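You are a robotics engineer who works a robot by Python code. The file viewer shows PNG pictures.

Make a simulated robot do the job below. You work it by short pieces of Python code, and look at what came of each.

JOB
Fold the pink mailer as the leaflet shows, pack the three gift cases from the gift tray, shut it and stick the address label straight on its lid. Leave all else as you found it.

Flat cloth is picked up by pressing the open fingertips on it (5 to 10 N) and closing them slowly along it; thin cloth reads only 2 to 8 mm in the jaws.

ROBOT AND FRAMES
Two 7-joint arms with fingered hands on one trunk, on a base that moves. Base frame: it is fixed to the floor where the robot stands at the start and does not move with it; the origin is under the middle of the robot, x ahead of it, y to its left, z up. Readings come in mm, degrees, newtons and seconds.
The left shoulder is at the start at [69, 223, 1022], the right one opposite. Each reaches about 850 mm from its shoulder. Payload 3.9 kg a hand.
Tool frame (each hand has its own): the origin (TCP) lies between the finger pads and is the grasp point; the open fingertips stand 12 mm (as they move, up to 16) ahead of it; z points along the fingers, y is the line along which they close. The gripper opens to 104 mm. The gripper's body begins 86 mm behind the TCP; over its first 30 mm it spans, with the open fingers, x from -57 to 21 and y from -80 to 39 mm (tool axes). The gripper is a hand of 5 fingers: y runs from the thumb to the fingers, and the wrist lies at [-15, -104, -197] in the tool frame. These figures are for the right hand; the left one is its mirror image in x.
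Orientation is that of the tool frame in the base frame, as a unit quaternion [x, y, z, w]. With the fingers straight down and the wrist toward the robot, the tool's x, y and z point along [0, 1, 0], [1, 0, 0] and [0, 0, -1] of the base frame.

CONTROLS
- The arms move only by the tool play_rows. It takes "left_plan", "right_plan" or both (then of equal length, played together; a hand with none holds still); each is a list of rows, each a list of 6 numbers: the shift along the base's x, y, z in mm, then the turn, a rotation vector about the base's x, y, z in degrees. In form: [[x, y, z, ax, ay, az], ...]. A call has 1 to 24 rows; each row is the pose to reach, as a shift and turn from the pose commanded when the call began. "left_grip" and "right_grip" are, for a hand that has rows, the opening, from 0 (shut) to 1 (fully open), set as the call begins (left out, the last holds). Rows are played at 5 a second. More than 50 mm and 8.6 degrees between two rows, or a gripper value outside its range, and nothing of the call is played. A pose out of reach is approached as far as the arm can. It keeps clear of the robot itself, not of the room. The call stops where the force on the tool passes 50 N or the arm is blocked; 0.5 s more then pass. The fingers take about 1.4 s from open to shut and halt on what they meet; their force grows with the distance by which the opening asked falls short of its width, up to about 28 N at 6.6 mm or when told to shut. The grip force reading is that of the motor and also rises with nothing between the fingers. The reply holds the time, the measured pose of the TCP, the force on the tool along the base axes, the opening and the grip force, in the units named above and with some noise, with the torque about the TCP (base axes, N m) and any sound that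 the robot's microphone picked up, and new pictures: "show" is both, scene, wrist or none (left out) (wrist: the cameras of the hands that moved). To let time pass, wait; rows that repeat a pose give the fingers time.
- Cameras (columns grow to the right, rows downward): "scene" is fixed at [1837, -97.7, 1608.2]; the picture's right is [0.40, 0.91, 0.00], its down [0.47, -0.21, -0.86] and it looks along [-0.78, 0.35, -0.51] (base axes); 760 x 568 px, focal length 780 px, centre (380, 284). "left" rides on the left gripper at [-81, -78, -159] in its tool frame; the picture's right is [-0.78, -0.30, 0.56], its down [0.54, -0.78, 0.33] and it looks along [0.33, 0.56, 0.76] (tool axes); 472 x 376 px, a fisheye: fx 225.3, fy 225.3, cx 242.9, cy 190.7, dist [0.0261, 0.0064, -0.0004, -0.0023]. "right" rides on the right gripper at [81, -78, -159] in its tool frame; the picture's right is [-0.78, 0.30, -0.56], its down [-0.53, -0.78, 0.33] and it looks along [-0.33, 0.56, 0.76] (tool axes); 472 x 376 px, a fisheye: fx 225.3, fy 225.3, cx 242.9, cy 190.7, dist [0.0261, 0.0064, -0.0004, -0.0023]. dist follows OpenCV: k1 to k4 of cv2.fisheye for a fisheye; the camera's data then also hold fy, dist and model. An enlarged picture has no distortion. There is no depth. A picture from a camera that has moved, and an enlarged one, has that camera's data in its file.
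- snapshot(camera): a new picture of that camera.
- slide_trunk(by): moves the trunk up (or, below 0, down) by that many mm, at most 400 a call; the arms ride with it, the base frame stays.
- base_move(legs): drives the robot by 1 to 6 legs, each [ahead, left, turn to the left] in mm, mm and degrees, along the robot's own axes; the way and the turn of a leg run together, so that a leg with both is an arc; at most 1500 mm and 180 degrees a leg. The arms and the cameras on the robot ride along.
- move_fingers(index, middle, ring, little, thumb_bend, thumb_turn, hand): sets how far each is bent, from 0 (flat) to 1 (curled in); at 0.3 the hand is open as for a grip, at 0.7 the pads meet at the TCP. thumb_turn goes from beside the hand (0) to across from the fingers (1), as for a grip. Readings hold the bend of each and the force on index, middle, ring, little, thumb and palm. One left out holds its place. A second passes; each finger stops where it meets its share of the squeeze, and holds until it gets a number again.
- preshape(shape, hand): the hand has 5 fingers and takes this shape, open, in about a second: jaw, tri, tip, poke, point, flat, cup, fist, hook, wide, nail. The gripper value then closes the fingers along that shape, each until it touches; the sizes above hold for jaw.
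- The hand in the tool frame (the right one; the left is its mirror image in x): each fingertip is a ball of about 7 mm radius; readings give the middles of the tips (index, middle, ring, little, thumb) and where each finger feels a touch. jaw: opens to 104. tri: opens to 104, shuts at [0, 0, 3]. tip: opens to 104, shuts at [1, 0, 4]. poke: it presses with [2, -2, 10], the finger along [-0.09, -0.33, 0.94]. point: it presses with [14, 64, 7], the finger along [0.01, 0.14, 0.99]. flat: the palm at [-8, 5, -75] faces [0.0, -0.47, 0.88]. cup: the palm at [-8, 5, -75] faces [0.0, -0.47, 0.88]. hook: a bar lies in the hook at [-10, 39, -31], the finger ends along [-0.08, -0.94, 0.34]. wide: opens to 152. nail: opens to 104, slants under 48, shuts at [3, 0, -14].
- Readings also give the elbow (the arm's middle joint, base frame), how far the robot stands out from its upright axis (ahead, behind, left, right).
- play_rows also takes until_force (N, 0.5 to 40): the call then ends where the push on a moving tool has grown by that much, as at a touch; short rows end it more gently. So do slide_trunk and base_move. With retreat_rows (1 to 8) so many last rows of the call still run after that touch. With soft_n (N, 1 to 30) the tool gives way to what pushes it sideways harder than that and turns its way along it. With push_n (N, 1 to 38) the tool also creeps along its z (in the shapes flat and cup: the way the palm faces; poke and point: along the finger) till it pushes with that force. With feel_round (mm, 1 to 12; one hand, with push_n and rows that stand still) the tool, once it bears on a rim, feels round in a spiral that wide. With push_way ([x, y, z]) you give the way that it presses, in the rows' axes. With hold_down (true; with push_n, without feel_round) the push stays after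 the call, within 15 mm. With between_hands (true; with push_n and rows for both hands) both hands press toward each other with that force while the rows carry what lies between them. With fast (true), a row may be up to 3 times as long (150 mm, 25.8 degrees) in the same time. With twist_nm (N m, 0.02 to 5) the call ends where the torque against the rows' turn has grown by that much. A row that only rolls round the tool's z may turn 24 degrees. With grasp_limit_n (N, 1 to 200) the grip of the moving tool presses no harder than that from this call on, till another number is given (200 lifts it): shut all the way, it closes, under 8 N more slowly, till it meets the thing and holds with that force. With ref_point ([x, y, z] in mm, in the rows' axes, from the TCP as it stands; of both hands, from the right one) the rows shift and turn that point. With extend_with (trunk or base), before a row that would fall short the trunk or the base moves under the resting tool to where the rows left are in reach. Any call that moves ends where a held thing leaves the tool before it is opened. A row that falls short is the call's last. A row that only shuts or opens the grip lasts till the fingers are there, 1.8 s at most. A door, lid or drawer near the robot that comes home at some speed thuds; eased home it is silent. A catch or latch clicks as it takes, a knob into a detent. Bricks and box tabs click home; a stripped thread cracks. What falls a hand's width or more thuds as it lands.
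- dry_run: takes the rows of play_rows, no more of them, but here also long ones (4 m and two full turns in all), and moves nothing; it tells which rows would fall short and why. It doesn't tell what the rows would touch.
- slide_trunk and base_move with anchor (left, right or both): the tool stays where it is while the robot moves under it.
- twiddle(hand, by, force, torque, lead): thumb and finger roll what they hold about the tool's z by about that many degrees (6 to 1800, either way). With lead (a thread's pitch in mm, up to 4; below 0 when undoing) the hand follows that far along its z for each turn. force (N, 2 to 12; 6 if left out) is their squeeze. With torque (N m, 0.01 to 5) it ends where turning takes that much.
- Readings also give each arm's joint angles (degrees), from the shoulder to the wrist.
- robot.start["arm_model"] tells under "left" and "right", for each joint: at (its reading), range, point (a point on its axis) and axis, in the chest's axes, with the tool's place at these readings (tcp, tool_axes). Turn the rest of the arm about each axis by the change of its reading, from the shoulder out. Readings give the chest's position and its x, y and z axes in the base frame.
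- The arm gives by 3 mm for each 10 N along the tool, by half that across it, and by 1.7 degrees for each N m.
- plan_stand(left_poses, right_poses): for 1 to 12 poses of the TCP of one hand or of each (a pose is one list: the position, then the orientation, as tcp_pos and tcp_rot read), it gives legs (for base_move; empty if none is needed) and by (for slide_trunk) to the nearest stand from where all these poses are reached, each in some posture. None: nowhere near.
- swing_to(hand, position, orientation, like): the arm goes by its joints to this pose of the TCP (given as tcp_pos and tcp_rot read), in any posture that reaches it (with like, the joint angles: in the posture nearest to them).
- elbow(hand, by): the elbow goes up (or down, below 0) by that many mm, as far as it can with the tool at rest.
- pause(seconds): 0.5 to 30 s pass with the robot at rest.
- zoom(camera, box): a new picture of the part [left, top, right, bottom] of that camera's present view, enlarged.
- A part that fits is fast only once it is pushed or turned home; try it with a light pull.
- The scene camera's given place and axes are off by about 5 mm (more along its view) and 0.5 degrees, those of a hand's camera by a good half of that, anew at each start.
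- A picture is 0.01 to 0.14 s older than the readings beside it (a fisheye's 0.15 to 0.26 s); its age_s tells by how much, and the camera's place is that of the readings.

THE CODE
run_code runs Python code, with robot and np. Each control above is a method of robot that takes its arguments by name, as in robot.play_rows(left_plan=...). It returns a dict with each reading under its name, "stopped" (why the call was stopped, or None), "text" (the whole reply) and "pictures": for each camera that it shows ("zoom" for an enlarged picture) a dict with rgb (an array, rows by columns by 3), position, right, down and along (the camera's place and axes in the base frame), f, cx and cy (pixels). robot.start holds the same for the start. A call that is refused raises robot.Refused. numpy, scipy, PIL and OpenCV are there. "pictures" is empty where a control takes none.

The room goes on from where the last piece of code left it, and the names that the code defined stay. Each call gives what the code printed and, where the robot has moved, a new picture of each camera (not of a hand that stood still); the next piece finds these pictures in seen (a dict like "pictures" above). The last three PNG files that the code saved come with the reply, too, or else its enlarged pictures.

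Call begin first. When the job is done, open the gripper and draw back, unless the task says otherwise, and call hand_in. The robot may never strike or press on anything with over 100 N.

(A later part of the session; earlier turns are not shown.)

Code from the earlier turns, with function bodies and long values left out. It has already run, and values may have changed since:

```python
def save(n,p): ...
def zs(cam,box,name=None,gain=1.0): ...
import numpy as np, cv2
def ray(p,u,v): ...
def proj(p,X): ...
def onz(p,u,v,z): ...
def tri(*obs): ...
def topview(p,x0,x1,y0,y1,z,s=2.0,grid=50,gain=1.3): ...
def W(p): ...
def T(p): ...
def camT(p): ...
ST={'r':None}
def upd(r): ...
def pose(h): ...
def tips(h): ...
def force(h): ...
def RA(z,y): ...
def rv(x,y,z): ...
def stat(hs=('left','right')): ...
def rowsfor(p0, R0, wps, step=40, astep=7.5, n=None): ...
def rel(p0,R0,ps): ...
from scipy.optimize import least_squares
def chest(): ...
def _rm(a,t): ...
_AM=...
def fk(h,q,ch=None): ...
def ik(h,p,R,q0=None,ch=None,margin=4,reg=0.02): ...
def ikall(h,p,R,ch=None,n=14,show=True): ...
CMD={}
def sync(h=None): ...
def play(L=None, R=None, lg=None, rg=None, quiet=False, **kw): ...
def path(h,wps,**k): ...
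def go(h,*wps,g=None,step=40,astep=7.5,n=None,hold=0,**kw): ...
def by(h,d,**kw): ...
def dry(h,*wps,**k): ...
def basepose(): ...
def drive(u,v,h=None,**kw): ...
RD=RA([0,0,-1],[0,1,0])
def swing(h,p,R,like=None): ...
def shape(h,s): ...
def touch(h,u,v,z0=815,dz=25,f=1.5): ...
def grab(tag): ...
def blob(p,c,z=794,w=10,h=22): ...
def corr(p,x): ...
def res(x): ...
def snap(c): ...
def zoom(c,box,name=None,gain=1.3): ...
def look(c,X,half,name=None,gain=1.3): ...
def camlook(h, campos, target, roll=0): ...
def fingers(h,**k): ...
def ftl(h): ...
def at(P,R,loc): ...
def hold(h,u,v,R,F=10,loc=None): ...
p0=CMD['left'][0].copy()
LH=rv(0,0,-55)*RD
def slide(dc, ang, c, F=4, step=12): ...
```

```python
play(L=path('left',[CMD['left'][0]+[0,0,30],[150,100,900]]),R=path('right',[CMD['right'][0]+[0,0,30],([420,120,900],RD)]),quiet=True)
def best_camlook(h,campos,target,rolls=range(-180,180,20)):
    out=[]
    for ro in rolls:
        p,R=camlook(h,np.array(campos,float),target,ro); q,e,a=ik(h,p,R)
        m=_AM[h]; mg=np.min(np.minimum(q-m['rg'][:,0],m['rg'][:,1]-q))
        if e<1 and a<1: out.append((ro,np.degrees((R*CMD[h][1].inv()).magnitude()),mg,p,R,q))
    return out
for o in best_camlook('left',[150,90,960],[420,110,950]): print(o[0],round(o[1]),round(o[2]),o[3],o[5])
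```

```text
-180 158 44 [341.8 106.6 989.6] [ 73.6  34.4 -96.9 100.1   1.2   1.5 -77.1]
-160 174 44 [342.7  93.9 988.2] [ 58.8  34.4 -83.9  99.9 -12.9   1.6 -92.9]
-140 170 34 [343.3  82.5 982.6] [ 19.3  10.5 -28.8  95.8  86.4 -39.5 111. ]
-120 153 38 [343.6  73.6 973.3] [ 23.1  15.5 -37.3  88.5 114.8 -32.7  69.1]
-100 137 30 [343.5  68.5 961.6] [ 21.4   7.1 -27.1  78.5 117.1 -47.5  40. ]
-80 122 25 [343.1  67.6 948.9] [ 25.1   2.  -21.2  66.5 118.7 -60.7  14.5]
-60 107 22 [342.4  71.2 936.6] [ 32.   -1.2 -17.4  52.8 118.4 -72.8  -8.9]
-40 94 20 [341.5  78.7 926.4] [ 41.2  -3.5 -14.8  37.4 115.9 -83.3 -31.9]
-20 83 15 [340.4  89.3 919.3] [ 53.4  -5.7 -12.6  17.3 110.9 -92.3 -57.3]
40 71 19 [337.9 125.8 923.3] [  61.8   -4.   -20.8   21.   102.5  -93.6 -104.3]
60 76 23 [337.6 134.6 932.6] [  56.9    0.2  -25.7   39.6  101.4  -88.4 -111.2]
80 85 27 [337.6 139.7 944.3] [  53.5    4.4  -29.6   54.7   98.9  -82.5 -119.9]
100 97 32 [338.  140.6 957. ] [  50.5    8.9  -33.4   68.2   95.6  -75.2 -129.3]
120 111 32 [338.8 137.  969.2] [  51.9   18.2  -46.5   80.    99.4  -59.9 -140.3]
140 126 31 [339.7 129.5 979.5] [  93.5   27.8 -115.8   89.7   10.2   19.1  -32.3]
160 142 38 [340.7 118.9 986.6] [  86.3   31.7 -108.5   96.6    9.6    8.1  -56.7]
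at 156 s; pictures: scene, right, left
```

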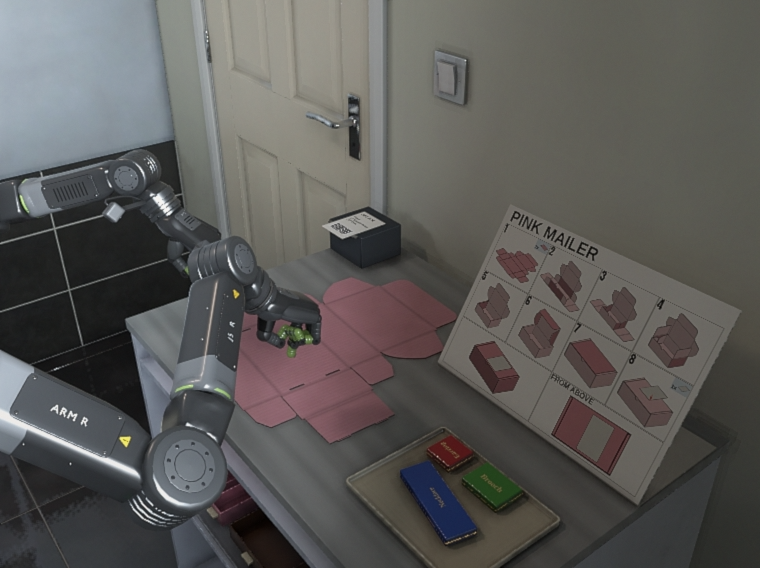

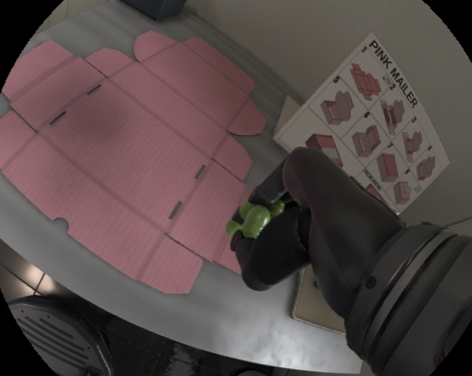

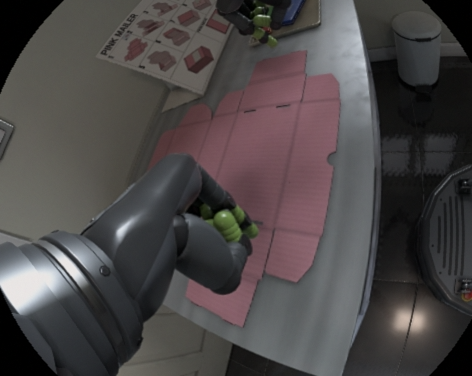

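```python
def planeview(p,o,a,b,ra,rb,s=3.0,grid=10,gain=1.4):
    xs=np.arange(ra[0],ra[1],1/s); ys=np.arange(rb[1],rb[0],-1/s); X,Y=np.meshgrid(xs,ys)
    P=np.array(o,float)+X.reshape(-1,1)*np.array(a,float)+Y.reshape(-1,1)*np.array(b,float)
    uv=proj(p,P).astype(np.float32)
    im=cv2.remap(p['rgb'],uv[:,0].reshape(X.shape)-0.5,uv[:,1].reshape(X.shape)-0.5,cv2.INTER_CUBIC)
    im=np.clip(im*gain,0,255).astype(np.uint8); ov=im.copy()
    if grid:
        for x in range(int(np.ceil(ra[0]/grid)*grid),int(ra[1]),grid):
            c=int((x-ra[0])*s); cv2.line(ov,(c,0),(c,im.shape[0]),(0,255,255),1); cv2.putText(im,str(x),(c+2,12),0,0.35,(255,255,0),1)
        for y in range(int(np.ceil(rb[0]/grid)*grid),int(rb[1]),grid):
            c=int((rb[1]-y)*s); cv2.line(ov,(0,c),(im.shape[1],c),(0,255,255),1); cv2.putText(im,str(y),(2,c-2),0,0.35,(255,255,0),1)
    return cv2.addWeighted(im,0.8,ov,0.2,0)
go('left',([200,205,890],rv(0,0,-50)*rv(35,0,0)*RD))
go('right',([420,70,900],RD))
def side():
    upd(robot.pause(seconds=0.8)); p,R=pose('right'); M=R.as_matrix(); z=look('left',p+[0,5,35],85)
    print(ST['r']['right_bend'],ftl('right')[[0,4]].tolist())
    return planeview(z,p+5*M[:,0],M[:,1],-M[:,2],(-85,105),(-25,115),s=2.7,grid=20,gain=1.7)
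ims=[side()]
shape('right','point'); ims.append(side())
shape('right','jaw'); ims.append(side())
go('right',CMD['right'][0],g=0.45,hold=4,quiet=True); ims.append(side())
go('right',CMD['right'][0],g=0.05,hold=4,quiet=True); ims.append(side())
shape('right','flat'); ims.append(side())
save('a',np.vstack([np.hstack(ims[i:i+2]) for i in(0,2,4)])); print(snap('left')['position'])
```

```text
L p [199.5 203.9 890.1] z [0.44, 0.37, -0.82] y [0.63, 0.53, 0.57] F [0.2 0.1 0.6] open 0.0 ff [0.0, 0.0, 0.0, 0.1, 0.0, 0.1] q [41, 26, -38, 78, 83, -35, -44]
   left joints allow a turn about the tool's z of: [130.0, -90.0]
R p [421.1  68.5 895.9] z [-0.01, 0.0, -1.0] y [0.0, 1.0, 0.0] F [-0.1 -0.8 -0.2] open 0.2 ff [0.0, 0.0, 0.0, 0.0, 0.1, 0.0] q [41, 34, -45, 116, 25, -92, 51]
   right joints allow a turn about the tool's z of: [30.0, -220.0]
[0.71, 0.93, 0.95, 0.96, 1.0, 1.0] [[1.8, 1.0, 2.4], [6.1, -2.7, -41.4]]
[0.29, 1.0, 1.0, 1.0, 0.99, 0.87] [[13.2, 58.9, 3.2], [18.6, 31.0, -26.9]]
[0.32, 0.3, 0.3, 0.31, 0.33, 0.97] [[5.9, 55.8, 4.7], [0.7, -59.3, 1.8]]
[0.52, 0.52, 0.52, 0.52, 0.51, 1.0] [[6.4, 30.1, 4.2], [-0.1, -30.7, 2.6]]
[0.68, 0.68, 0.68, 0.68, 0.69, 1.0] [[5.6, 9.4, 3.9], [0.1, -10.1, 3.2]]
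[0.0, 0.0, 0.0, 0.01, 0.7, 0.0] [[11.7, 95.7, -24.5], [40.0, 57.1, -46.8]]
[130.   39.7 977.1]
at 172 s; pictures: scene, right, left, a.png
```

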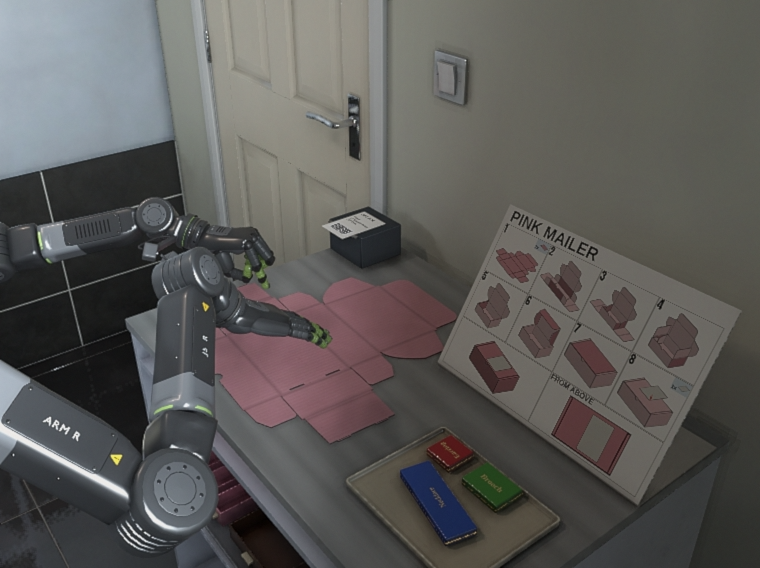

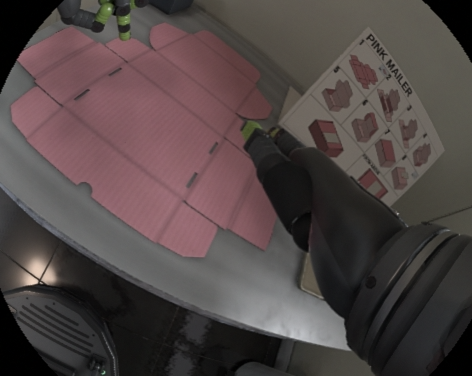

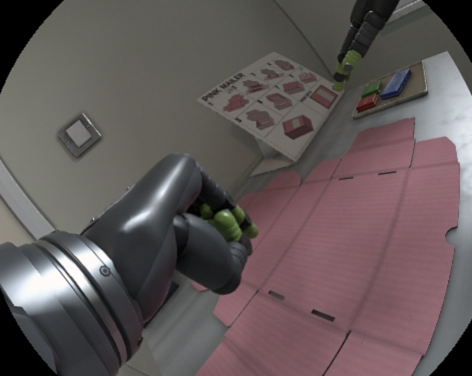

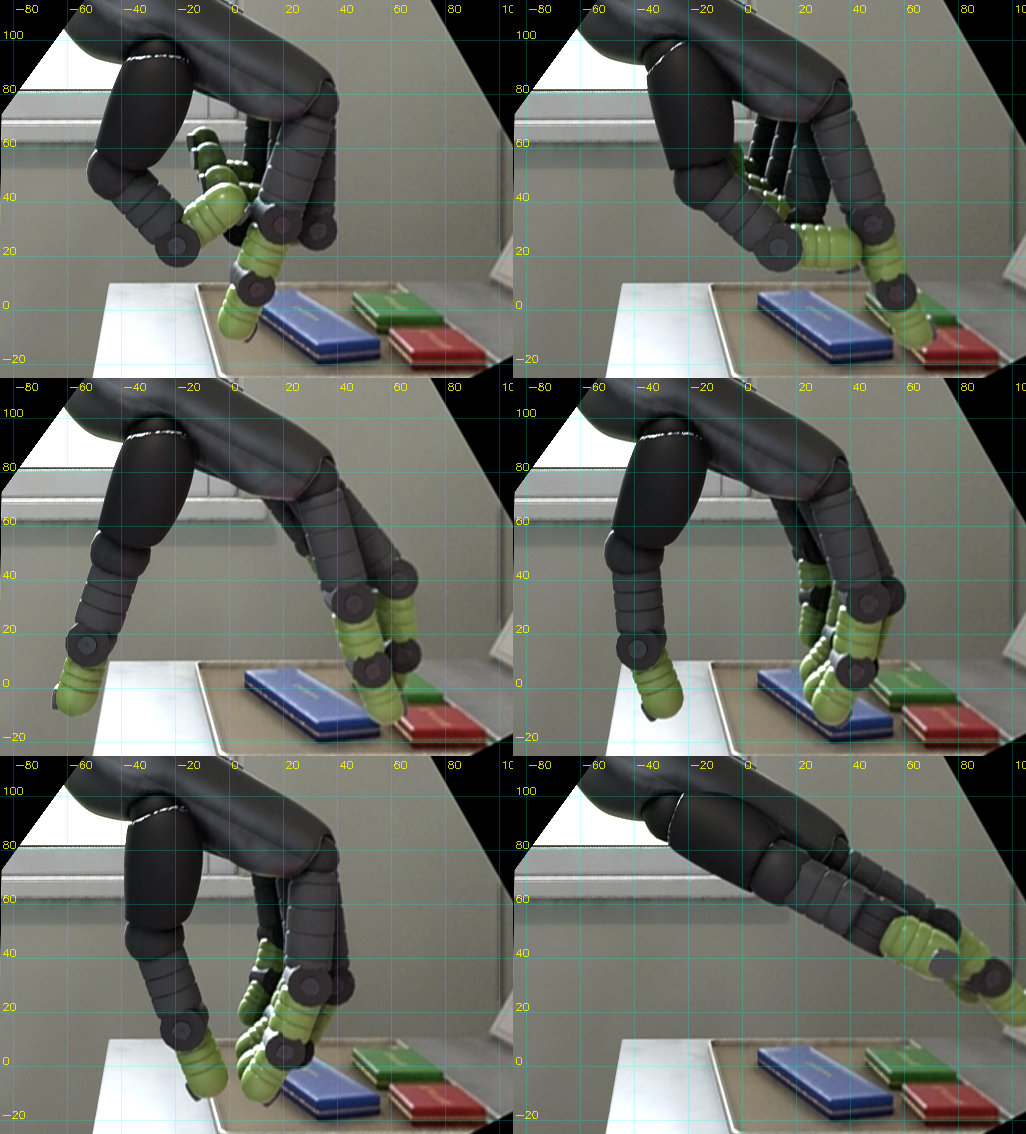

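```python
SL=np.array([[-101,-35],[-101,35],[101,-35],[101,35]],float)
BOX={'c':np.array([275.,182.]),'a':-3.8}
def B(x,y,z=0):  # box frame -> table frame (z above table top)
    return np.r_[BOX['c'],791.5]+rv(0,0,BOX['a']).apply([x,y,z])
def iB(P): return rv(0,0,-BOX['a']).apply(np.array(P,float)-np.r_[BOX['c'],791.5])
def locate(cams,idx=(0,1,2,3),set=True):
    A=[];Q=[]
    for p in cams:
        for j in idx:
            c=B(*SL[j])
            try:
                P,_=blob(p,c,z=793.5); P,_=blob(p,P,z=793.5,w=7,h=19)
            except Exception as e: continue
            A.append(SL[j]);Q.append(P[:2])
    A=np.array(A);Q=np.array(Q)
    f=lambda x:(np.c_[A,np.zeros(len(A))]@rv(0,0,x[2]).as_matrix().T)[:,:2].ravel()+np.tile(x[:2],len(A))-Q.ravel()
    s=least_squares(f,np.r_[BOX['c'],BOX['a']],loss='cauchy',f_scale=1.5)
    print('box',s.x,'res',s.fun)
    if set: BOX['c']=s.x[:2];BOX['a']=s.x[2]
go('left',([100,130,900],rv(0,0,-20)*RD),quiet=True)
shape('right','jaw'); go('right',([400,150,890],rv(0,0,10)*RD),quiet=True); upd(robot.pause(seconds=0.5))
locate([snap('left'),snap('right')])
Rj=rv(0,0,45)*RD
go('right',(B(0,0,30),Rj),quiet=True)
go('right',B(0,0,14),step=5,quiet=True)
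r=go('right',CMD['right'][0],hold=4,push_n=6,push_way=[0,0,-1]); print(tips('right'))
def drag(h,c1,a1,F=6,step=10):
    c0=np.r_[BOX['c'],0];a0=BOX['a'];c1=np.r_[c1,0];p,R=CMD[h]
    n=int(max(np.ceil(np.linalg.norm(c1-c0)/step),np.ceil(abs(a1-a0)/3),1))
    ps=[(c0+(c1-c0)*i/n+rv(0,0,(a1-a0)*i/n).apply(p-c0),rv(0,0,(a1-a0)*i/n)*R) for i in range(1,n+1)]
    r=play(**{h[0].upper():ps},push_n=F,push_way=[0,0,-1]); BOX['c']=c1[:2];BOX['a']=a1; return r
drag('right',[275,140],0)
save('b',topview(snap('left'),0,560,-80,400,793.5,s=1.5,grid=20))
```

```text
box [282.1 189.7  -3.9] res [-0.1  0.   0.   1.6 -0.3  0.4 -0.4  1.  -0.2 -1.5  0.  -0.   0.5 -0.6  0.5 -0.6]
R p [282.5 190.  802.8] z [-0.01, 0.01, -1.0] y [-0.71, 0.71, 0.01] F [ 1.3 -0.6  5.8] open 96.5 ff [0.0, 6.7, 0.1, 0.0, 0.0, 0.0] q [54, 11, -53, 63, 50, -56, -8]
   right joints allow a turn about the tool's z of: [100.0, -40.0]
[[235.9 227.6 800.2]
 [248.2 239.7 799.7]
 [259.  252.  803. ]
 [272.7 260.4 822.6]
 [323.3 147.6 799.5]]
R p [276.1 142.1 802.6] z [-0.01, 0.01, -1.0] y [-0.75, 0.66, 0.01] F [-0.1  2.3  7.5] open 96.5 ff [0.1, 5.8, 0.0, 0.0, 0.0, 0.0] q [49, 16, -54, 77, 47, -59, -4]
   right joints allow a turn about the tool's z of: [120.0, -60.0]
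at 183 s; pictures: scene, right, left, b.png
```

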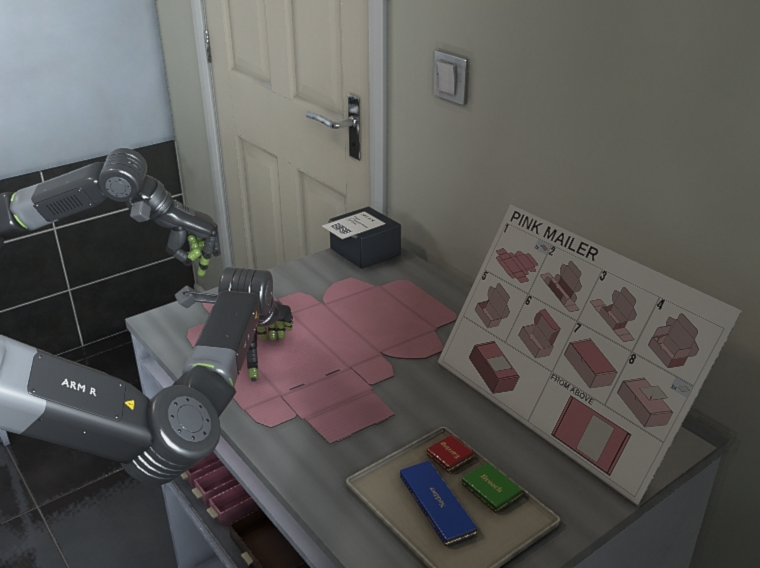

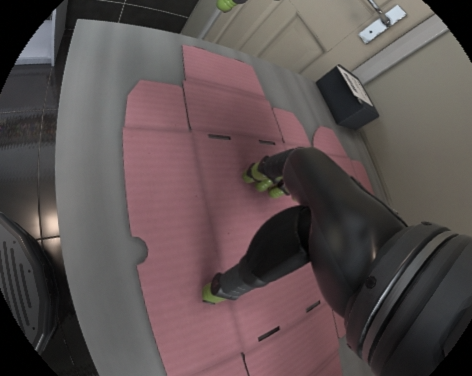

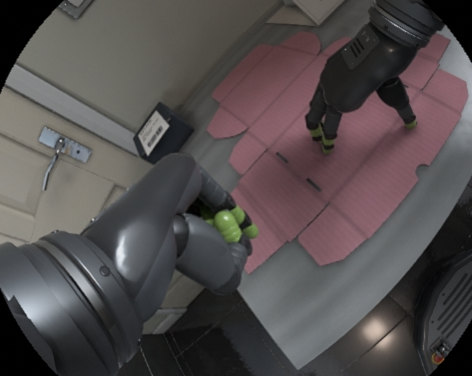

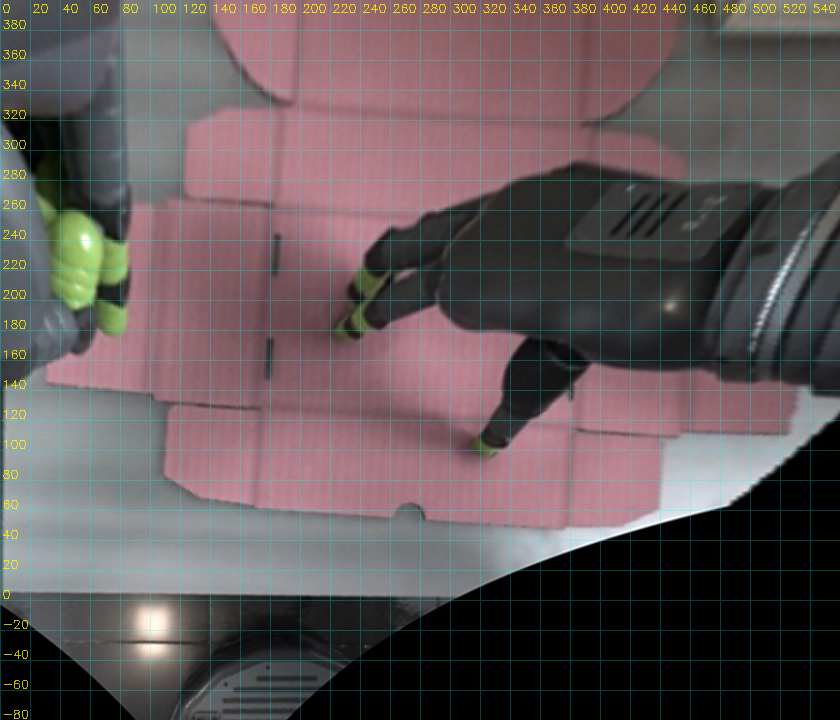

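```python
by('right',[0,0,35],quiet=True)
BOX['c']=np.array([282,189.]);BOX['a']=-3.9
shape('right','flat'); fingers('right',index=0.12,middle=0.03,ring=0.12); upd(robot.pause(seconds=1.0)); print(ST['r']['right_bend'],ftl('right'))
loc=ftl('right')[:3].mean(0)
Rj=rv(0,0,30)*RD
go('right',at(B(0,35,25),Rj,loc),quiet=True)
go('right',at(B(0,35,11),Rj,loc),step=5,quiet=True)
r=go('right',CMD['right'][0],hold=4,push_n=6,push_way=[0,0,-1]); print(tips('right'))
drag('right',[280,150],0)
save('b',topview(snap('left'),0,560,-80,400,793.5,s=1.5,grid=20))
```

```text
[0.12, 0.03, 0.12, 0.0, 0.33, 0.05] [[  8.9  83.  -11.3]
 [-10.7 101.7 -15.4]
 [-30.4  84.  -12.3]
 [-55.1  74.8 -35.7]
 [ 40.1  56.7 -46.9]]
R p [319.1 137.6 785.2] z [-0.0, -0.0, -1.0] y [-0.51, 0.86, -0.0] F [-0.1 -0.4  4.2] open 38.4 ff [0.0, 0.0, 4.6, 0.0, 0.0, 0.0] q [43, 19, -52, 83, 33, -62, 17]
   right joints allow a turn about the tool's z of: [120.0, -80.0]
[[263.9 209.2 800.6]
 [276.8 230.8 800.5]
 [302.5 226.7 797.6]
 [328.7 230.1 820.7]
 [255.9 166.3 832.1]]
R p [319.5 103.9 787.1] z [-0.01, 0.0, -1.0] y [-0.56, 0.83, 0.01] F [-1.6  2.8  7.5] open 39.4 ff [4.4, 0.0, 3.5, 0.0, 0.1, 0.0] q [40, 23, -52, 92, 34, -63, 16]
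   right joints allow a turn about the tool's z of: [120.0, -110.0]
at 194 s; pictures: scene, right, b.png
```

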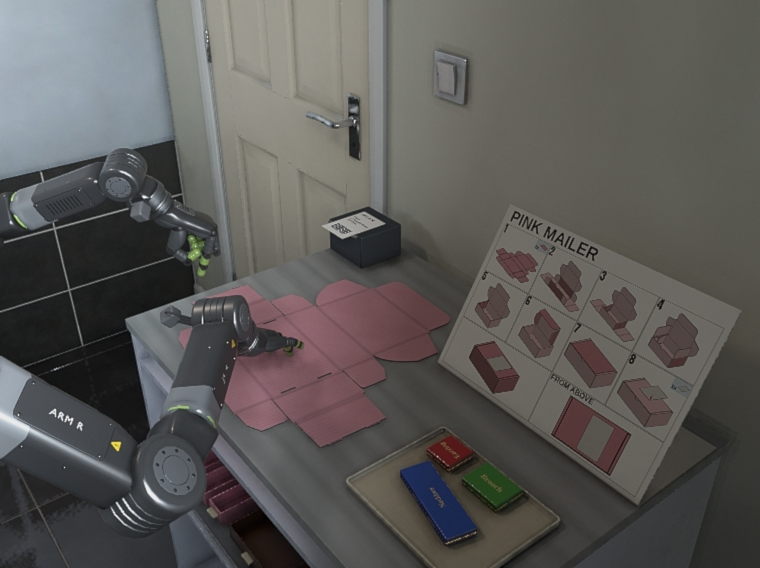

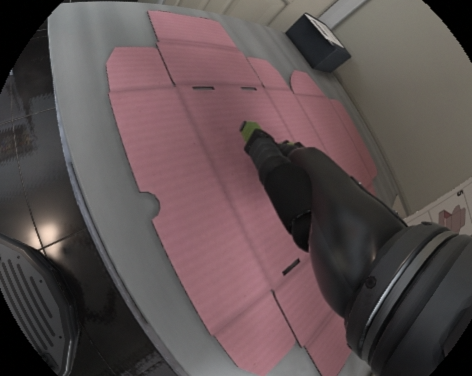

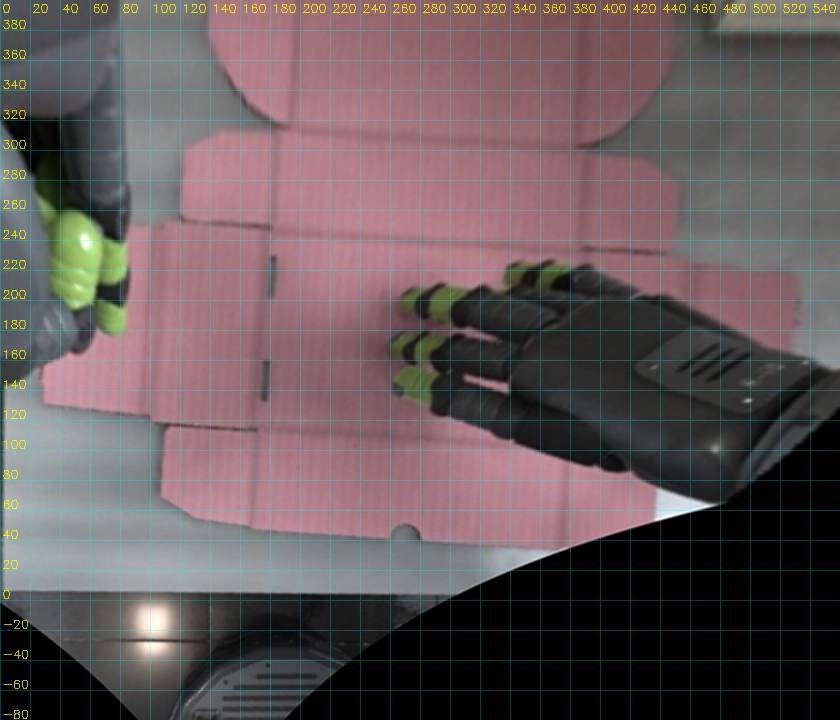

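```python
BOX['c']=np.array([280,175.]);BOX['a']=-3.9
locate([snap('left')],idx=(0,1)); print(tips('right')[:3])
for i in range(2):
    c=BOX['c'].copy()
    r=by('right',[0,-20,0],step=5,push_n=6,push_way=[0,0,-1]); BOX['c']=c+[0,-15]
    locate([snap('left'),snap('right')],idx=(0,1)); print(tips('right')[:3])
    print([l for l in r['text'].split('\n') if 'touch' in l])
save('b',topview(snap('left'),0,560,-80,400,793.5,s=1.5,grid=20))
```

```text
box [279.6 174.1  -3.8] res [-0.  -0.4  0.   0.4]
[[266.4 167.  797.8]
 [271.3 194.  803.1]
 [297.9 189.5 797.2]]
R p [319.3  81.9 784.1] z [-0.0, 0.0, -1.0] y [-0.57, 0.82, 0.0] F [-1.6  1.3  4.8] open 38.6 ff [0.0, 0.0, 5.3, 0.0, 0.0, 0.0] q [38, 24, -52, 96, 32, -64, 18]
   right joints allow a turn about the tool's z of: [110.0, -130.0]
box [279.3 167.7  -3.5] res [-0.3 -1.5 -0.5 -1.3  0.3  1.3  0.5  1.6]
[[262.  148.9 800.3]
 [270.6 171.8 799.8]
 [298.7 172.3 796.1]]
['right_touch: [-, -, [-34.5, 86.3, -7.9], -, -]']
R p [321.6  62.4 783.6] z [-0.0, -0.0, -1.0] y [-0.56, 0.83, 0.0] F [0.4 2.7 4.4] open 36.0 ff [0.0, 0.0, 5.3, 0.1, 0.1, 0.1] q [35, 26, -52, 100, 30, -65, 20]
   right joints allow a turn about the tool's z of: [100.0, -180.0]
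box [281.8 162.1  -3.3] res [ 0.3 -1.2  0.4 -0.8 -0.3  0.8 -0.4  1.2]
[[259.3 126.4 799.8]
 [273.5 152.6 799.1]
 [301.2 154.1 796.8]]
['right_touch: [-, -, [-34.1, 87.2, -8.4], -, -]']
at 196 s; pictures: scene, right, b.png
```

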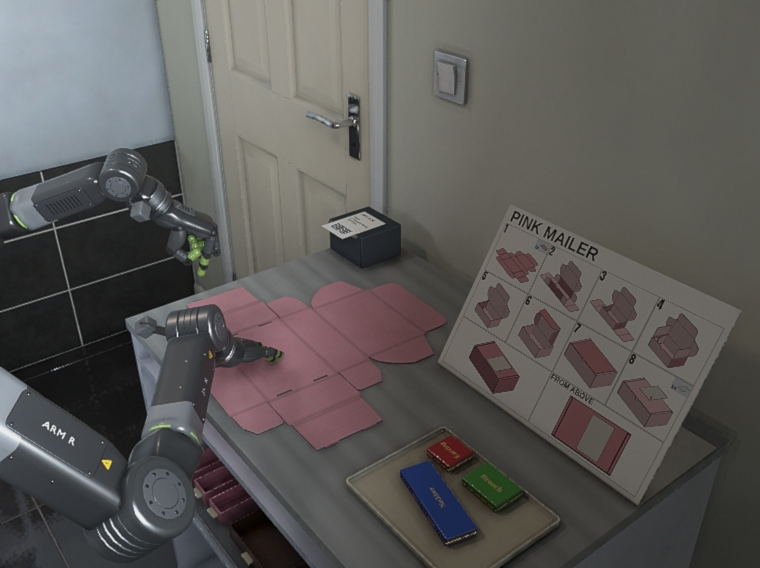

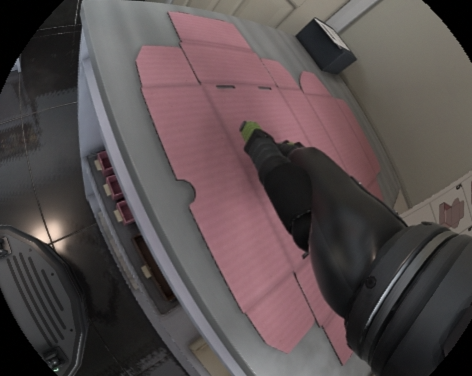

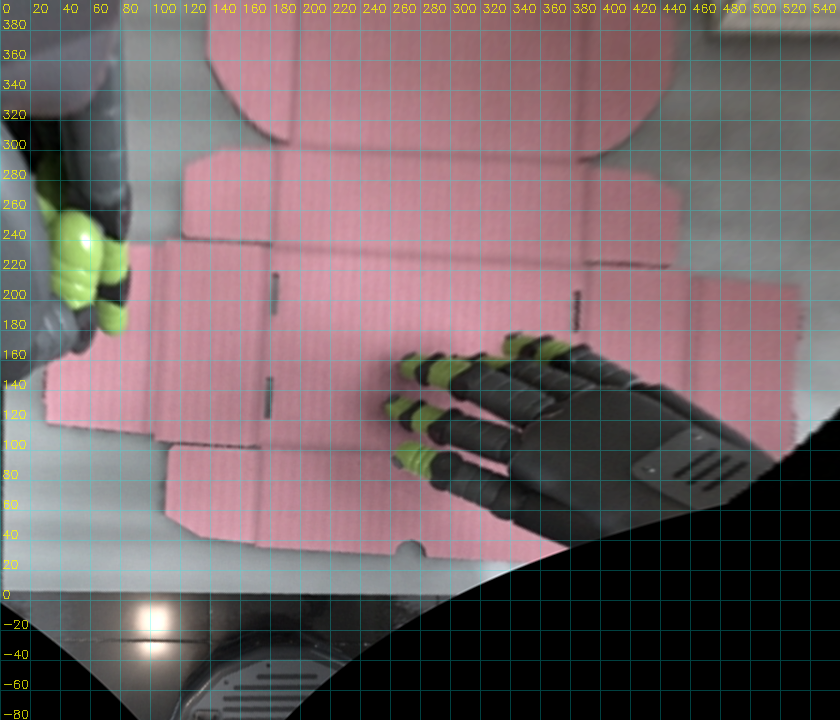

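```python
by('right',[0,0,50],quiet=True); shape('right','poke'); shape('left','poke')
PK={'left':np.array([-2,0.5,2.8]),'right':np.array([2,0.5,2.8])}
def both(Lw,Rw,step=40,astep=7.5,hold=0,**kw):
    a=path('left',Lw,step=step,astep=astep);b=path('right',Rw,step=step,astep=astep)
    if len(Lw)==len(Rw)==1:
        n=max(len(a),len(b)); a=path('left',Lw,n=n);b=path('right',Rw,n=n)
    n=max(len(a),len(b))+hold
    return play(L=a+[a[-1]]*(n-len(a)),R=b+[b[-1]]*(n-len(b)),**kw)
both([at(B(-208,82,45),RD,PK['left'])],[at(B(208,82,45),RD,PK['right'])],quiet=True)
both([at(B(-208,82,12),RD,PK['left'])],[at(B(208,82,12),RD,PK['right'])],step=10,quiet=True)
r=both([CMD['left'][0]],[CMD['right'][0]],hold=5,push_n=2,push_way=[0,0,-1]); print(tips('left')[0],tips('right')[0])
save('b',np.hstack([topview(snap('left'),0,300,50,350,793.5,s=1.8,grid=20),topview(snap('right'),260,560,50,350,793.5,s=1.8,grid=20)]))
```

```text
L p [ 77.8 253.5 801.1] z [-0.0, -0.0, -1.0] y [0.0, 1.0, -0.0] F [-0.3  0.5  0. ] open 0.0 ff [0.7, 0.0, 0.0, 0.1, 0.0, 0.0] q [53, 19, -44, 59, 28, -59, 27]
R p [494.9 230.1 800.1] z [-0.0, -0.02, -1.0] y [0.0, 1.0, -0.02] F [0.  0.9 1.4] open 0.0 ff [1.3, 0.0, 0.0, 0.1, 0.0, 0.0] q [48, 24, -40, 68, 28, -63, 26]
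   left joints allow a turn about the tool's z of: [50.0, -60.0] | right joints allow a turn about the tool's z of: [80.0, -60.0]
[ 79.3 253.5 797.7] [491.6 229.  797.4]
at 205 s; pictures: scene, right, left, b.png
```

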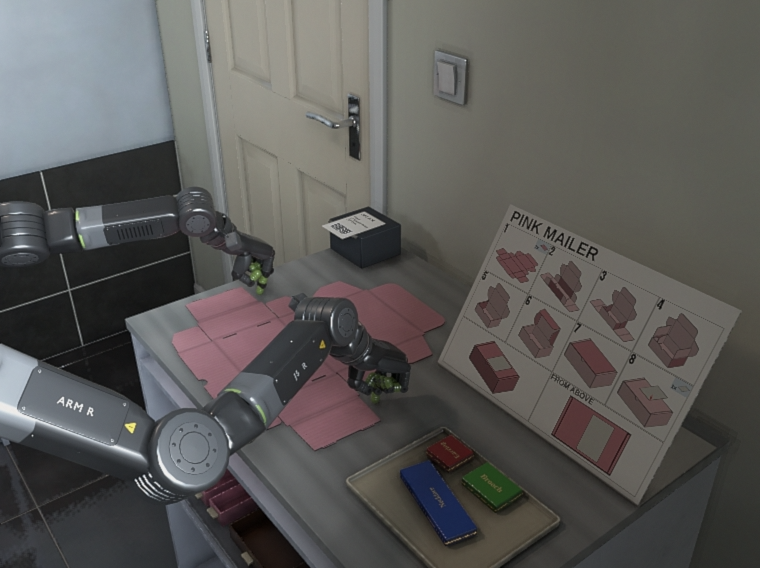

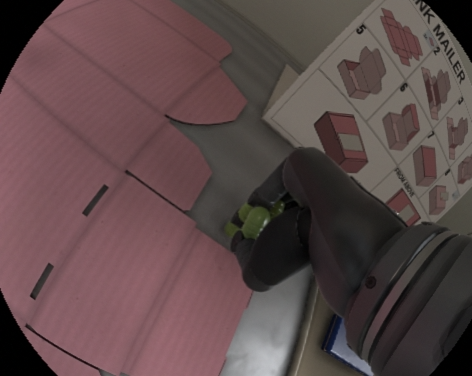

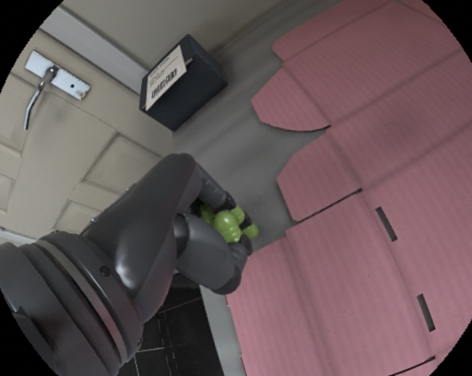

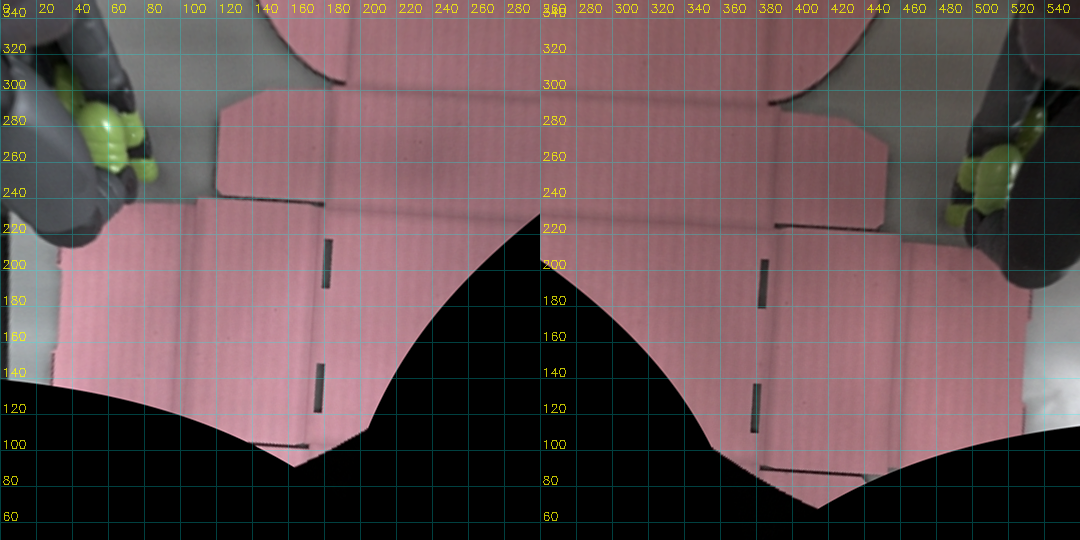

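```python
r=both([CMD['left'][0]+[-4,-50,0]],[CMD['right'][0]+[-3,-27,0]],step=6,push_n=2,push_way=[0,0,-1]); print(tips('left')[0],tips('right')[0])
BOX['c']=np.array([281,133.]);BOX['a']=0
locate([snap('left')],idx=(0,1),set=False);locate([snap('right')],idx=(2,3),set=False)
r=both([CMD['left'][0]+[0,157-tips('left')[0][1],0]],[CMD['right'][0]+[0,157-tips('right')[0][1],0]],step=6,push_n=2,push_way=[0,0,-1]); print(tips('left')[0],tips('right')[0])
both([CMD['left'][0]+[0,8,8],[110,100,890]],[CMD['right'][0]+[0,8,8],[450,100,890]],quiet=True); upd(robot.pause(seconds=0.5))
BOX['c']=np.array([281,88.]);BOX['a']=0
locate([snap('left'),snap('right')])
save('b',np.hstack([topview(snap(c),100,460,-80,300,793.5,s=1.5,grid=20) for c in('left','right')]))
```

```text
L p [ 72.4 205.1 801.3] z [-0.0, -0.0, -1.0] y [0.0, 1.0, -0.0] F [-0.2 -0.6  1.3] open 0.0 ff [1.0, 0.0, 0.0, 0.0, 0.1, 0.0] q [45, 26, -43, 76, 26, -65, 33]
R p [492.6 202.9 800.6] z [-0.0, -0.02, -1.0] y [0.0, 1.0, -0.02] F [-0.5  0.   0.7] open 0.0 ff [0.5, 0.1, 0.0, 0.1, 0.0, 0.1] q [44, 27, -40, 76, 27, -66, 30]
   left joints allow a turn about the tool's z of: [80.0, -90.0] | right joints allow a turn about the tool's z of: [90.0, -80.0]
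[ 74.6 206.3 798.1] [489.6 200.7 798.1]
box [279.7 137.3  -0.5] res [-0.  -0.4  0.   0.4]
box [282.7 139.7  -0.8] res [-0.  -0.1  0.   0.1]
L p [ 73.8 154.7 800.1] z [-0.0, -0.0, -1.0] y [0.0, 1.0, -0.0] F [-0.5 -0.4  1.2] open 0.0 ff [2.0, 0.0, 0.1, 0.1, 0.0, 0.0] q [38, 30, -42, 89, 24, -69, 38]
R p [492.7 160.4 801.8] z [-0.0, -0.02, -1.0] y [0.0, 1.0, -0.02] F [-0.8  0.8  1.1] open 0.0 ff [1.6, 0.0, 0.1, 0.0, 0.1, 0.0] q [38, 31, -39, 88, 25, -70, 34]
   left joints allow a turn about the tool's z of: [110.0, -120.0] | right joints allow a turn about the tool's z of: [120.0, -100.0]
[ 75.9 153.5 797.1] [490.9 162.1 799. ]
code16:6: RuntimeWarning: invalid value encountered in scalar divide
  P=np.array([c[0]-w+(d*X).sum()/d.sum()/s,c[1]+h-(d*Y).sum()/d.sum()/s,z]); return P,proj(p,P)[0]
box [283.9  90.9   1. ] res [-0.7 -0.1 -0.6  0.2  0.2  0.6 -0.6 -0.1  0.9 -0.4  1.1 -0.1]
at 211 s; pictures: scene, right, left, b.png
```

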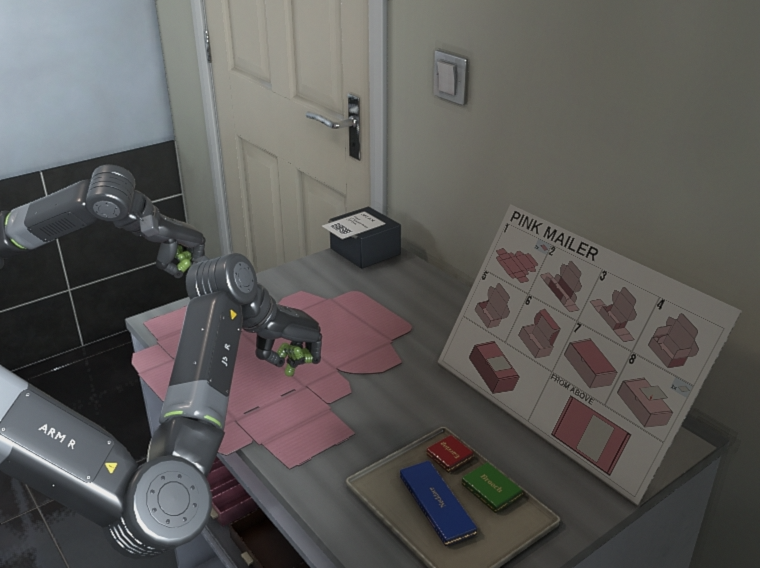

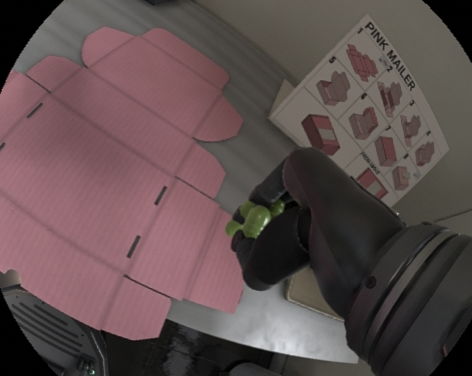

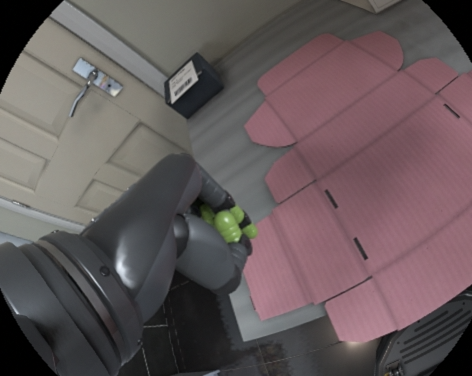

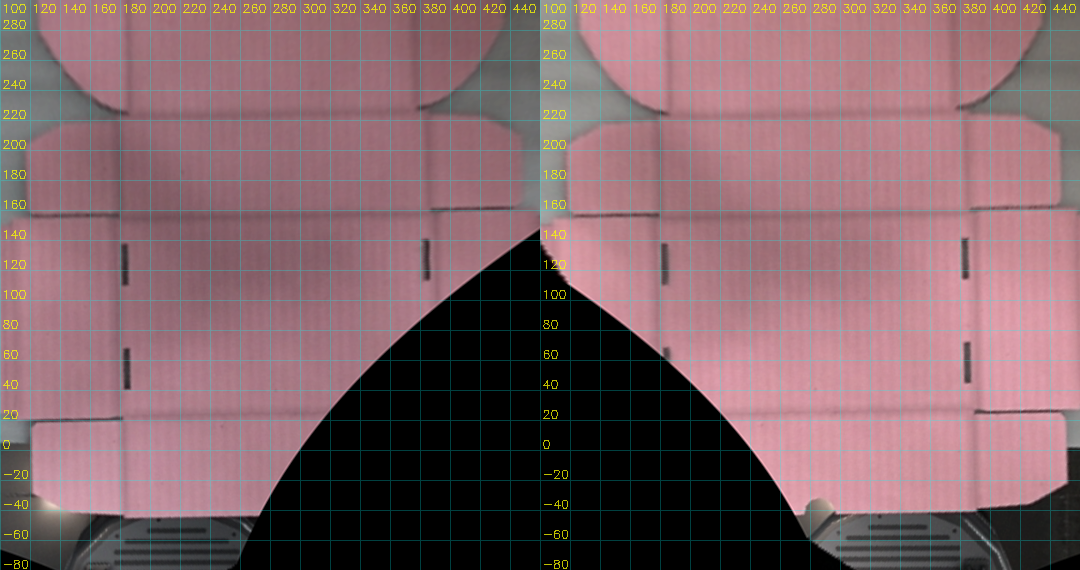

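```python
drive(283,-460)
RH=rv(0,0,80)*RD
go('right',at(B(45,15,60),RH,PK['right']))
hold('right',*B(45,15)[:2],RH,F=12,loc=PK['right'])
shape('left','nail'); go('left',CMD['left'][0],g=0.4,hold=4,quiet=True); fingers('left',index=0.95); upd(robot.pause(seconds=0.5)); print(ftl('left'))
TL=ftl('left')[4].copy()
R25=rv(25,0,0)*RD
def fw(th,r,x=-35,off=9.5):
    t=np.radians(th); return B(x,-66.5-r*np.cos(t)-off*np.sin(t),2.5+r*np.sin(t)-off*np.cos(t))
go('left',at(B(-35,-165,60),R25,TL))
go('left',at(B(-35,-165,-16),R25,TL),quiet=True)
go('left',at(B(-35,-126,-14),R25,TL),step=10); print(iB(tips('left')))
look('left',tips('left')[4],45,'a'); save('b',snap('right'))
```

```text
base [ 282.1 -465.5   90.2] None [548.0, 366.0, 461.0, 464.0]
R p [328.7 107.8 855.4] z [-0.0, -0.0, -1.0] y [-0.98, 0.17, 0.0] F [0.  0.  0.4] open 0.0 ff [0.0, 0.0, 0.0, 0.0, 0.0, 0.0] q [58, 14, -46, 60, 74, -75, -53]
   right joints allow a turn about the tool's z of: [170.0, -30.0]
R p [327.8 109.1 802.6] z [-0.01, 0.0, -1.0] y [-0.98, 0.18, 0.01] F [ 1.5 -1.4 11.3] open 0.0 ff [12.1, 0.0, 0.0, 0.0, 0.0, 0.0] q [56, 12, -46, 52, 73, -70, -59]
   right joints allow a turn about the tool's z of: [160.0, -20.0]
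[331.1 104.7 800.8]
[[ -5.1 -11.2 -48. ]
 [  8.7  -3.5 -47. ]
 [ 25.   -6.9 -55.2]
 [ 36.   -7.9 -62.5]
 [ -2.1 -28.3 -14.1]]
L p [251.3 -42.7 852.8] z [0.0, 0.42, -0.91] y [-0.0, 0.91, 0.42] F [ 0.6  1.  -0.3] open 24.0 ff [0.0, 0.0, 0.1, 0.0, 0.0, 0.0] q [24, 20, -63, 120, -26, -85, 64]
   left joints allow a turn about the tool's z of: [310.0, -60.0]
L p [249.3  -2.1 777.4] z [0.0, 0.42, -0.91] y [-0.0, 0.91, 0.42] F [-0.3 -0.  -0.6] open 24.0 ff [0.0, 0.1, 0.0, 0.0, 0.1, 0.0] q [24, 20, -64, 104, -29, -71, 72]
   left joints allow a turn about the tool's z of: [100.0, -60.0]
[[ -31.7 -123.8   25.3]
 [ -45.5 -115.1   27.1]
 [ -61.9 -121.3   33.1]
 [ -73.  -125.1   39.3]
 [ -34.8 -124.   -13.1]]
at 229 s; pictures: scene, right, left, a.png, b.png
```

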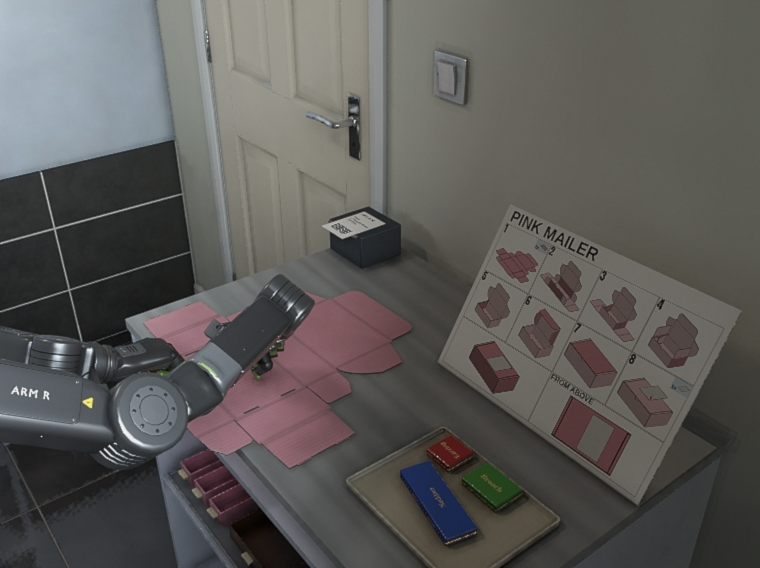

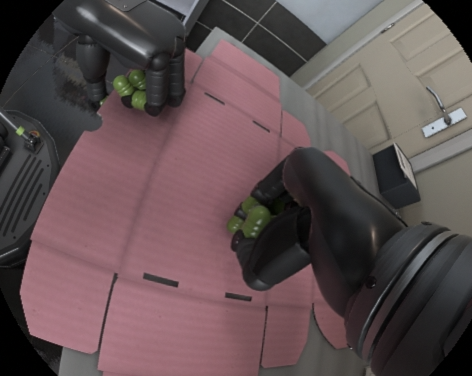

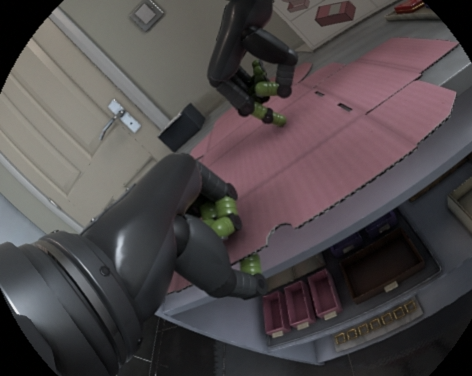

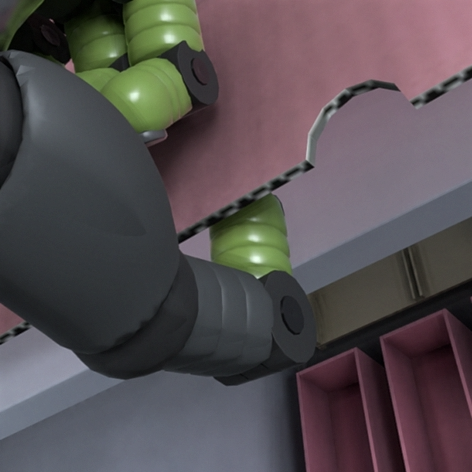

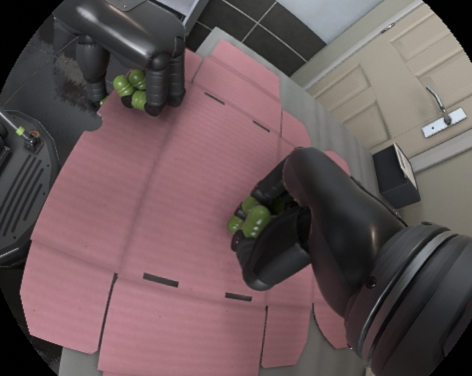

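```python
for th,r in[(0,59),(5,59),(10,59),(20,59),(30,58),(45,56),(60,54),(75,52),(90,52)]:
    rr=go('left',at(fw(th,r),R25,TL),step=5,hold=2,quiet=True)
    print(th,iB(tips('left')[4]),rr['left_finger forces'],force('left'),'R',force('right'),iB(tips('right')[0]))
    if max(rr['left_finger forces'])>6: break
```

```text
0 [ -34.7 -125.7   -6.8] [0.1, 0.0, 0.1, 0.0, 0.9, 0.1] [-0.8  1.  -0.9] R [ 2.3  0.2 13.2] [43.  13.9 10. ]
5 [ -35.1 -126.2   -2.5] [0.0, 0.0, 0.0, 0.1, 1.6, 0.0] [-0.1  0.1 -2.7] R [ 1.8  0.2 12.3] [41.4 14.3  9.4]
10 [ -34.5 -127.6    2.7] [0.0, 0.0, 0.0, 0.0, 2.7, 0.1] [-0.5  0.7 -3.1] R [ 1.6  0.  11.1] [42.  14.5  9.2]
20 [ -35.6 -125.    12.4] [0.0, 0.0, 0.1, 0.0, 3.3, 0.1] [-0.7  0.8 -3.2] R [ 1.4  0.5 10.7] [40.1 14.5  9.7]
30 [ -35.9 -122.9   22.3] [0.0, 0.0, 0.0, 0.0, 4.2, 0.0] [-0.8 -1.5 -3.9] R [-3.7  1.1 13.3] [41.9 16.4 11.5]
45 [ -35.2 -115.5   34.6] [0.0, 0.1, 0.0, 0.1, 4.1, 0.0] [ 0.4 -2.1 -3.4] R [-2.1  2.3 10.5] [53.  13.4 16. ]
60 [ -36.9 -104.    43.5] [0.0, 0.1, 0.0, 0.0, 4.8, 0.1] [-1.8 -3.1 -2.3] R [ 0.8  3.8 11.2] [51.5 14.  13.1]
75 [-37.7 -91.5  47.5] [0.0, 0.2, 0.1, 0.0, 4.5, 0.0] [-1.2 -3.6 -1.9] R [ 1.   4.9 11.2] [49.7 15.7 12.2]
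90 [-37.6 -77.9  51.1] [0.1, 0.0, 0.0, 0.0, 4.2, 0.0] [-0.6 -4.2 -2.8] R [ 0.9  4.3 11.7] [50.7 14.5 10.1]
at 242 s; pictures: scene, right, left
```

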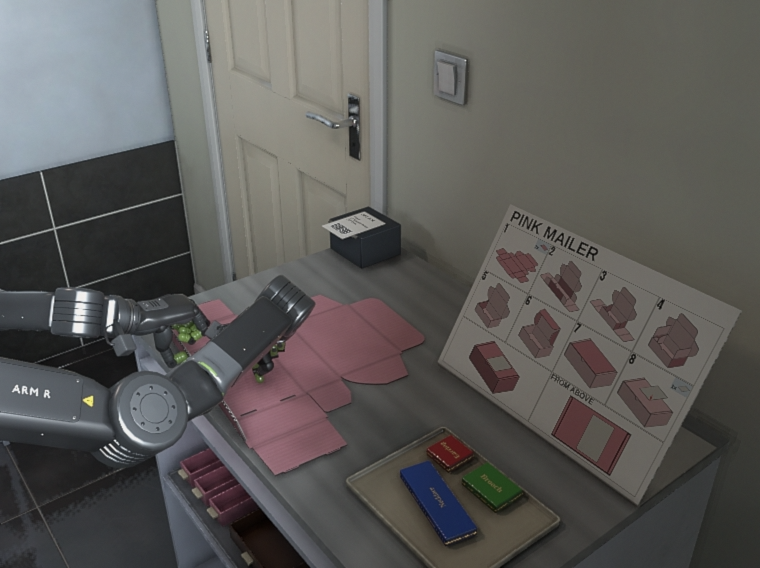

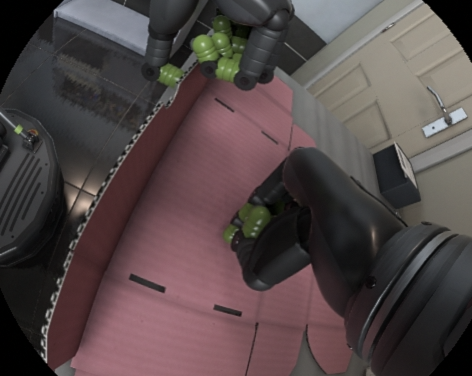

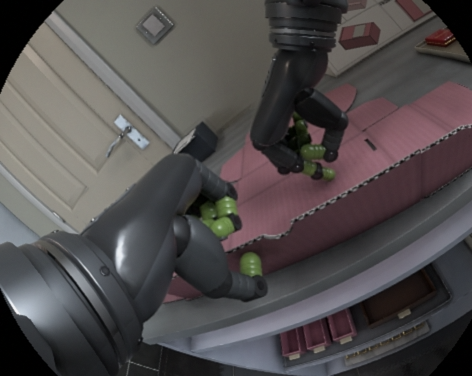

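```python
PR=snap('right'); save('a',topview(PR,130,450,-40,260,793.5,s=2.5,grid=20))
p0=CMD['left'][0].copy()
for d in[4,8,12,16,20,24,28]:
    rr=go('left',p0+[0,-d,-d*0.15],step=4,hold=2,quiet=True); print(d,tips('left')[4],rr['left_finger forces'][4])
    if rr['left_finger forces'][4]<0.2: break
PR=snap('right'); save('b',topview(PR,130,450,-40,260,793.5,s=2.5,grid=20))
```

```text
4 [248.7   9.4 843.3] 2.6
8 [246.9   5.5 844.9] 2.0
12 [247.6   0.9 841.9] 1.7
16 [249.   -2.2 843.5] 1.4
20 [250.2  -6.6 843.1] 1.3
24 [249.  -10.7 843.1] 0.8
28 [249.3 -15.7 841.5] 0.5
at 249 s; pictures: scene, left, a.png, b.png
```

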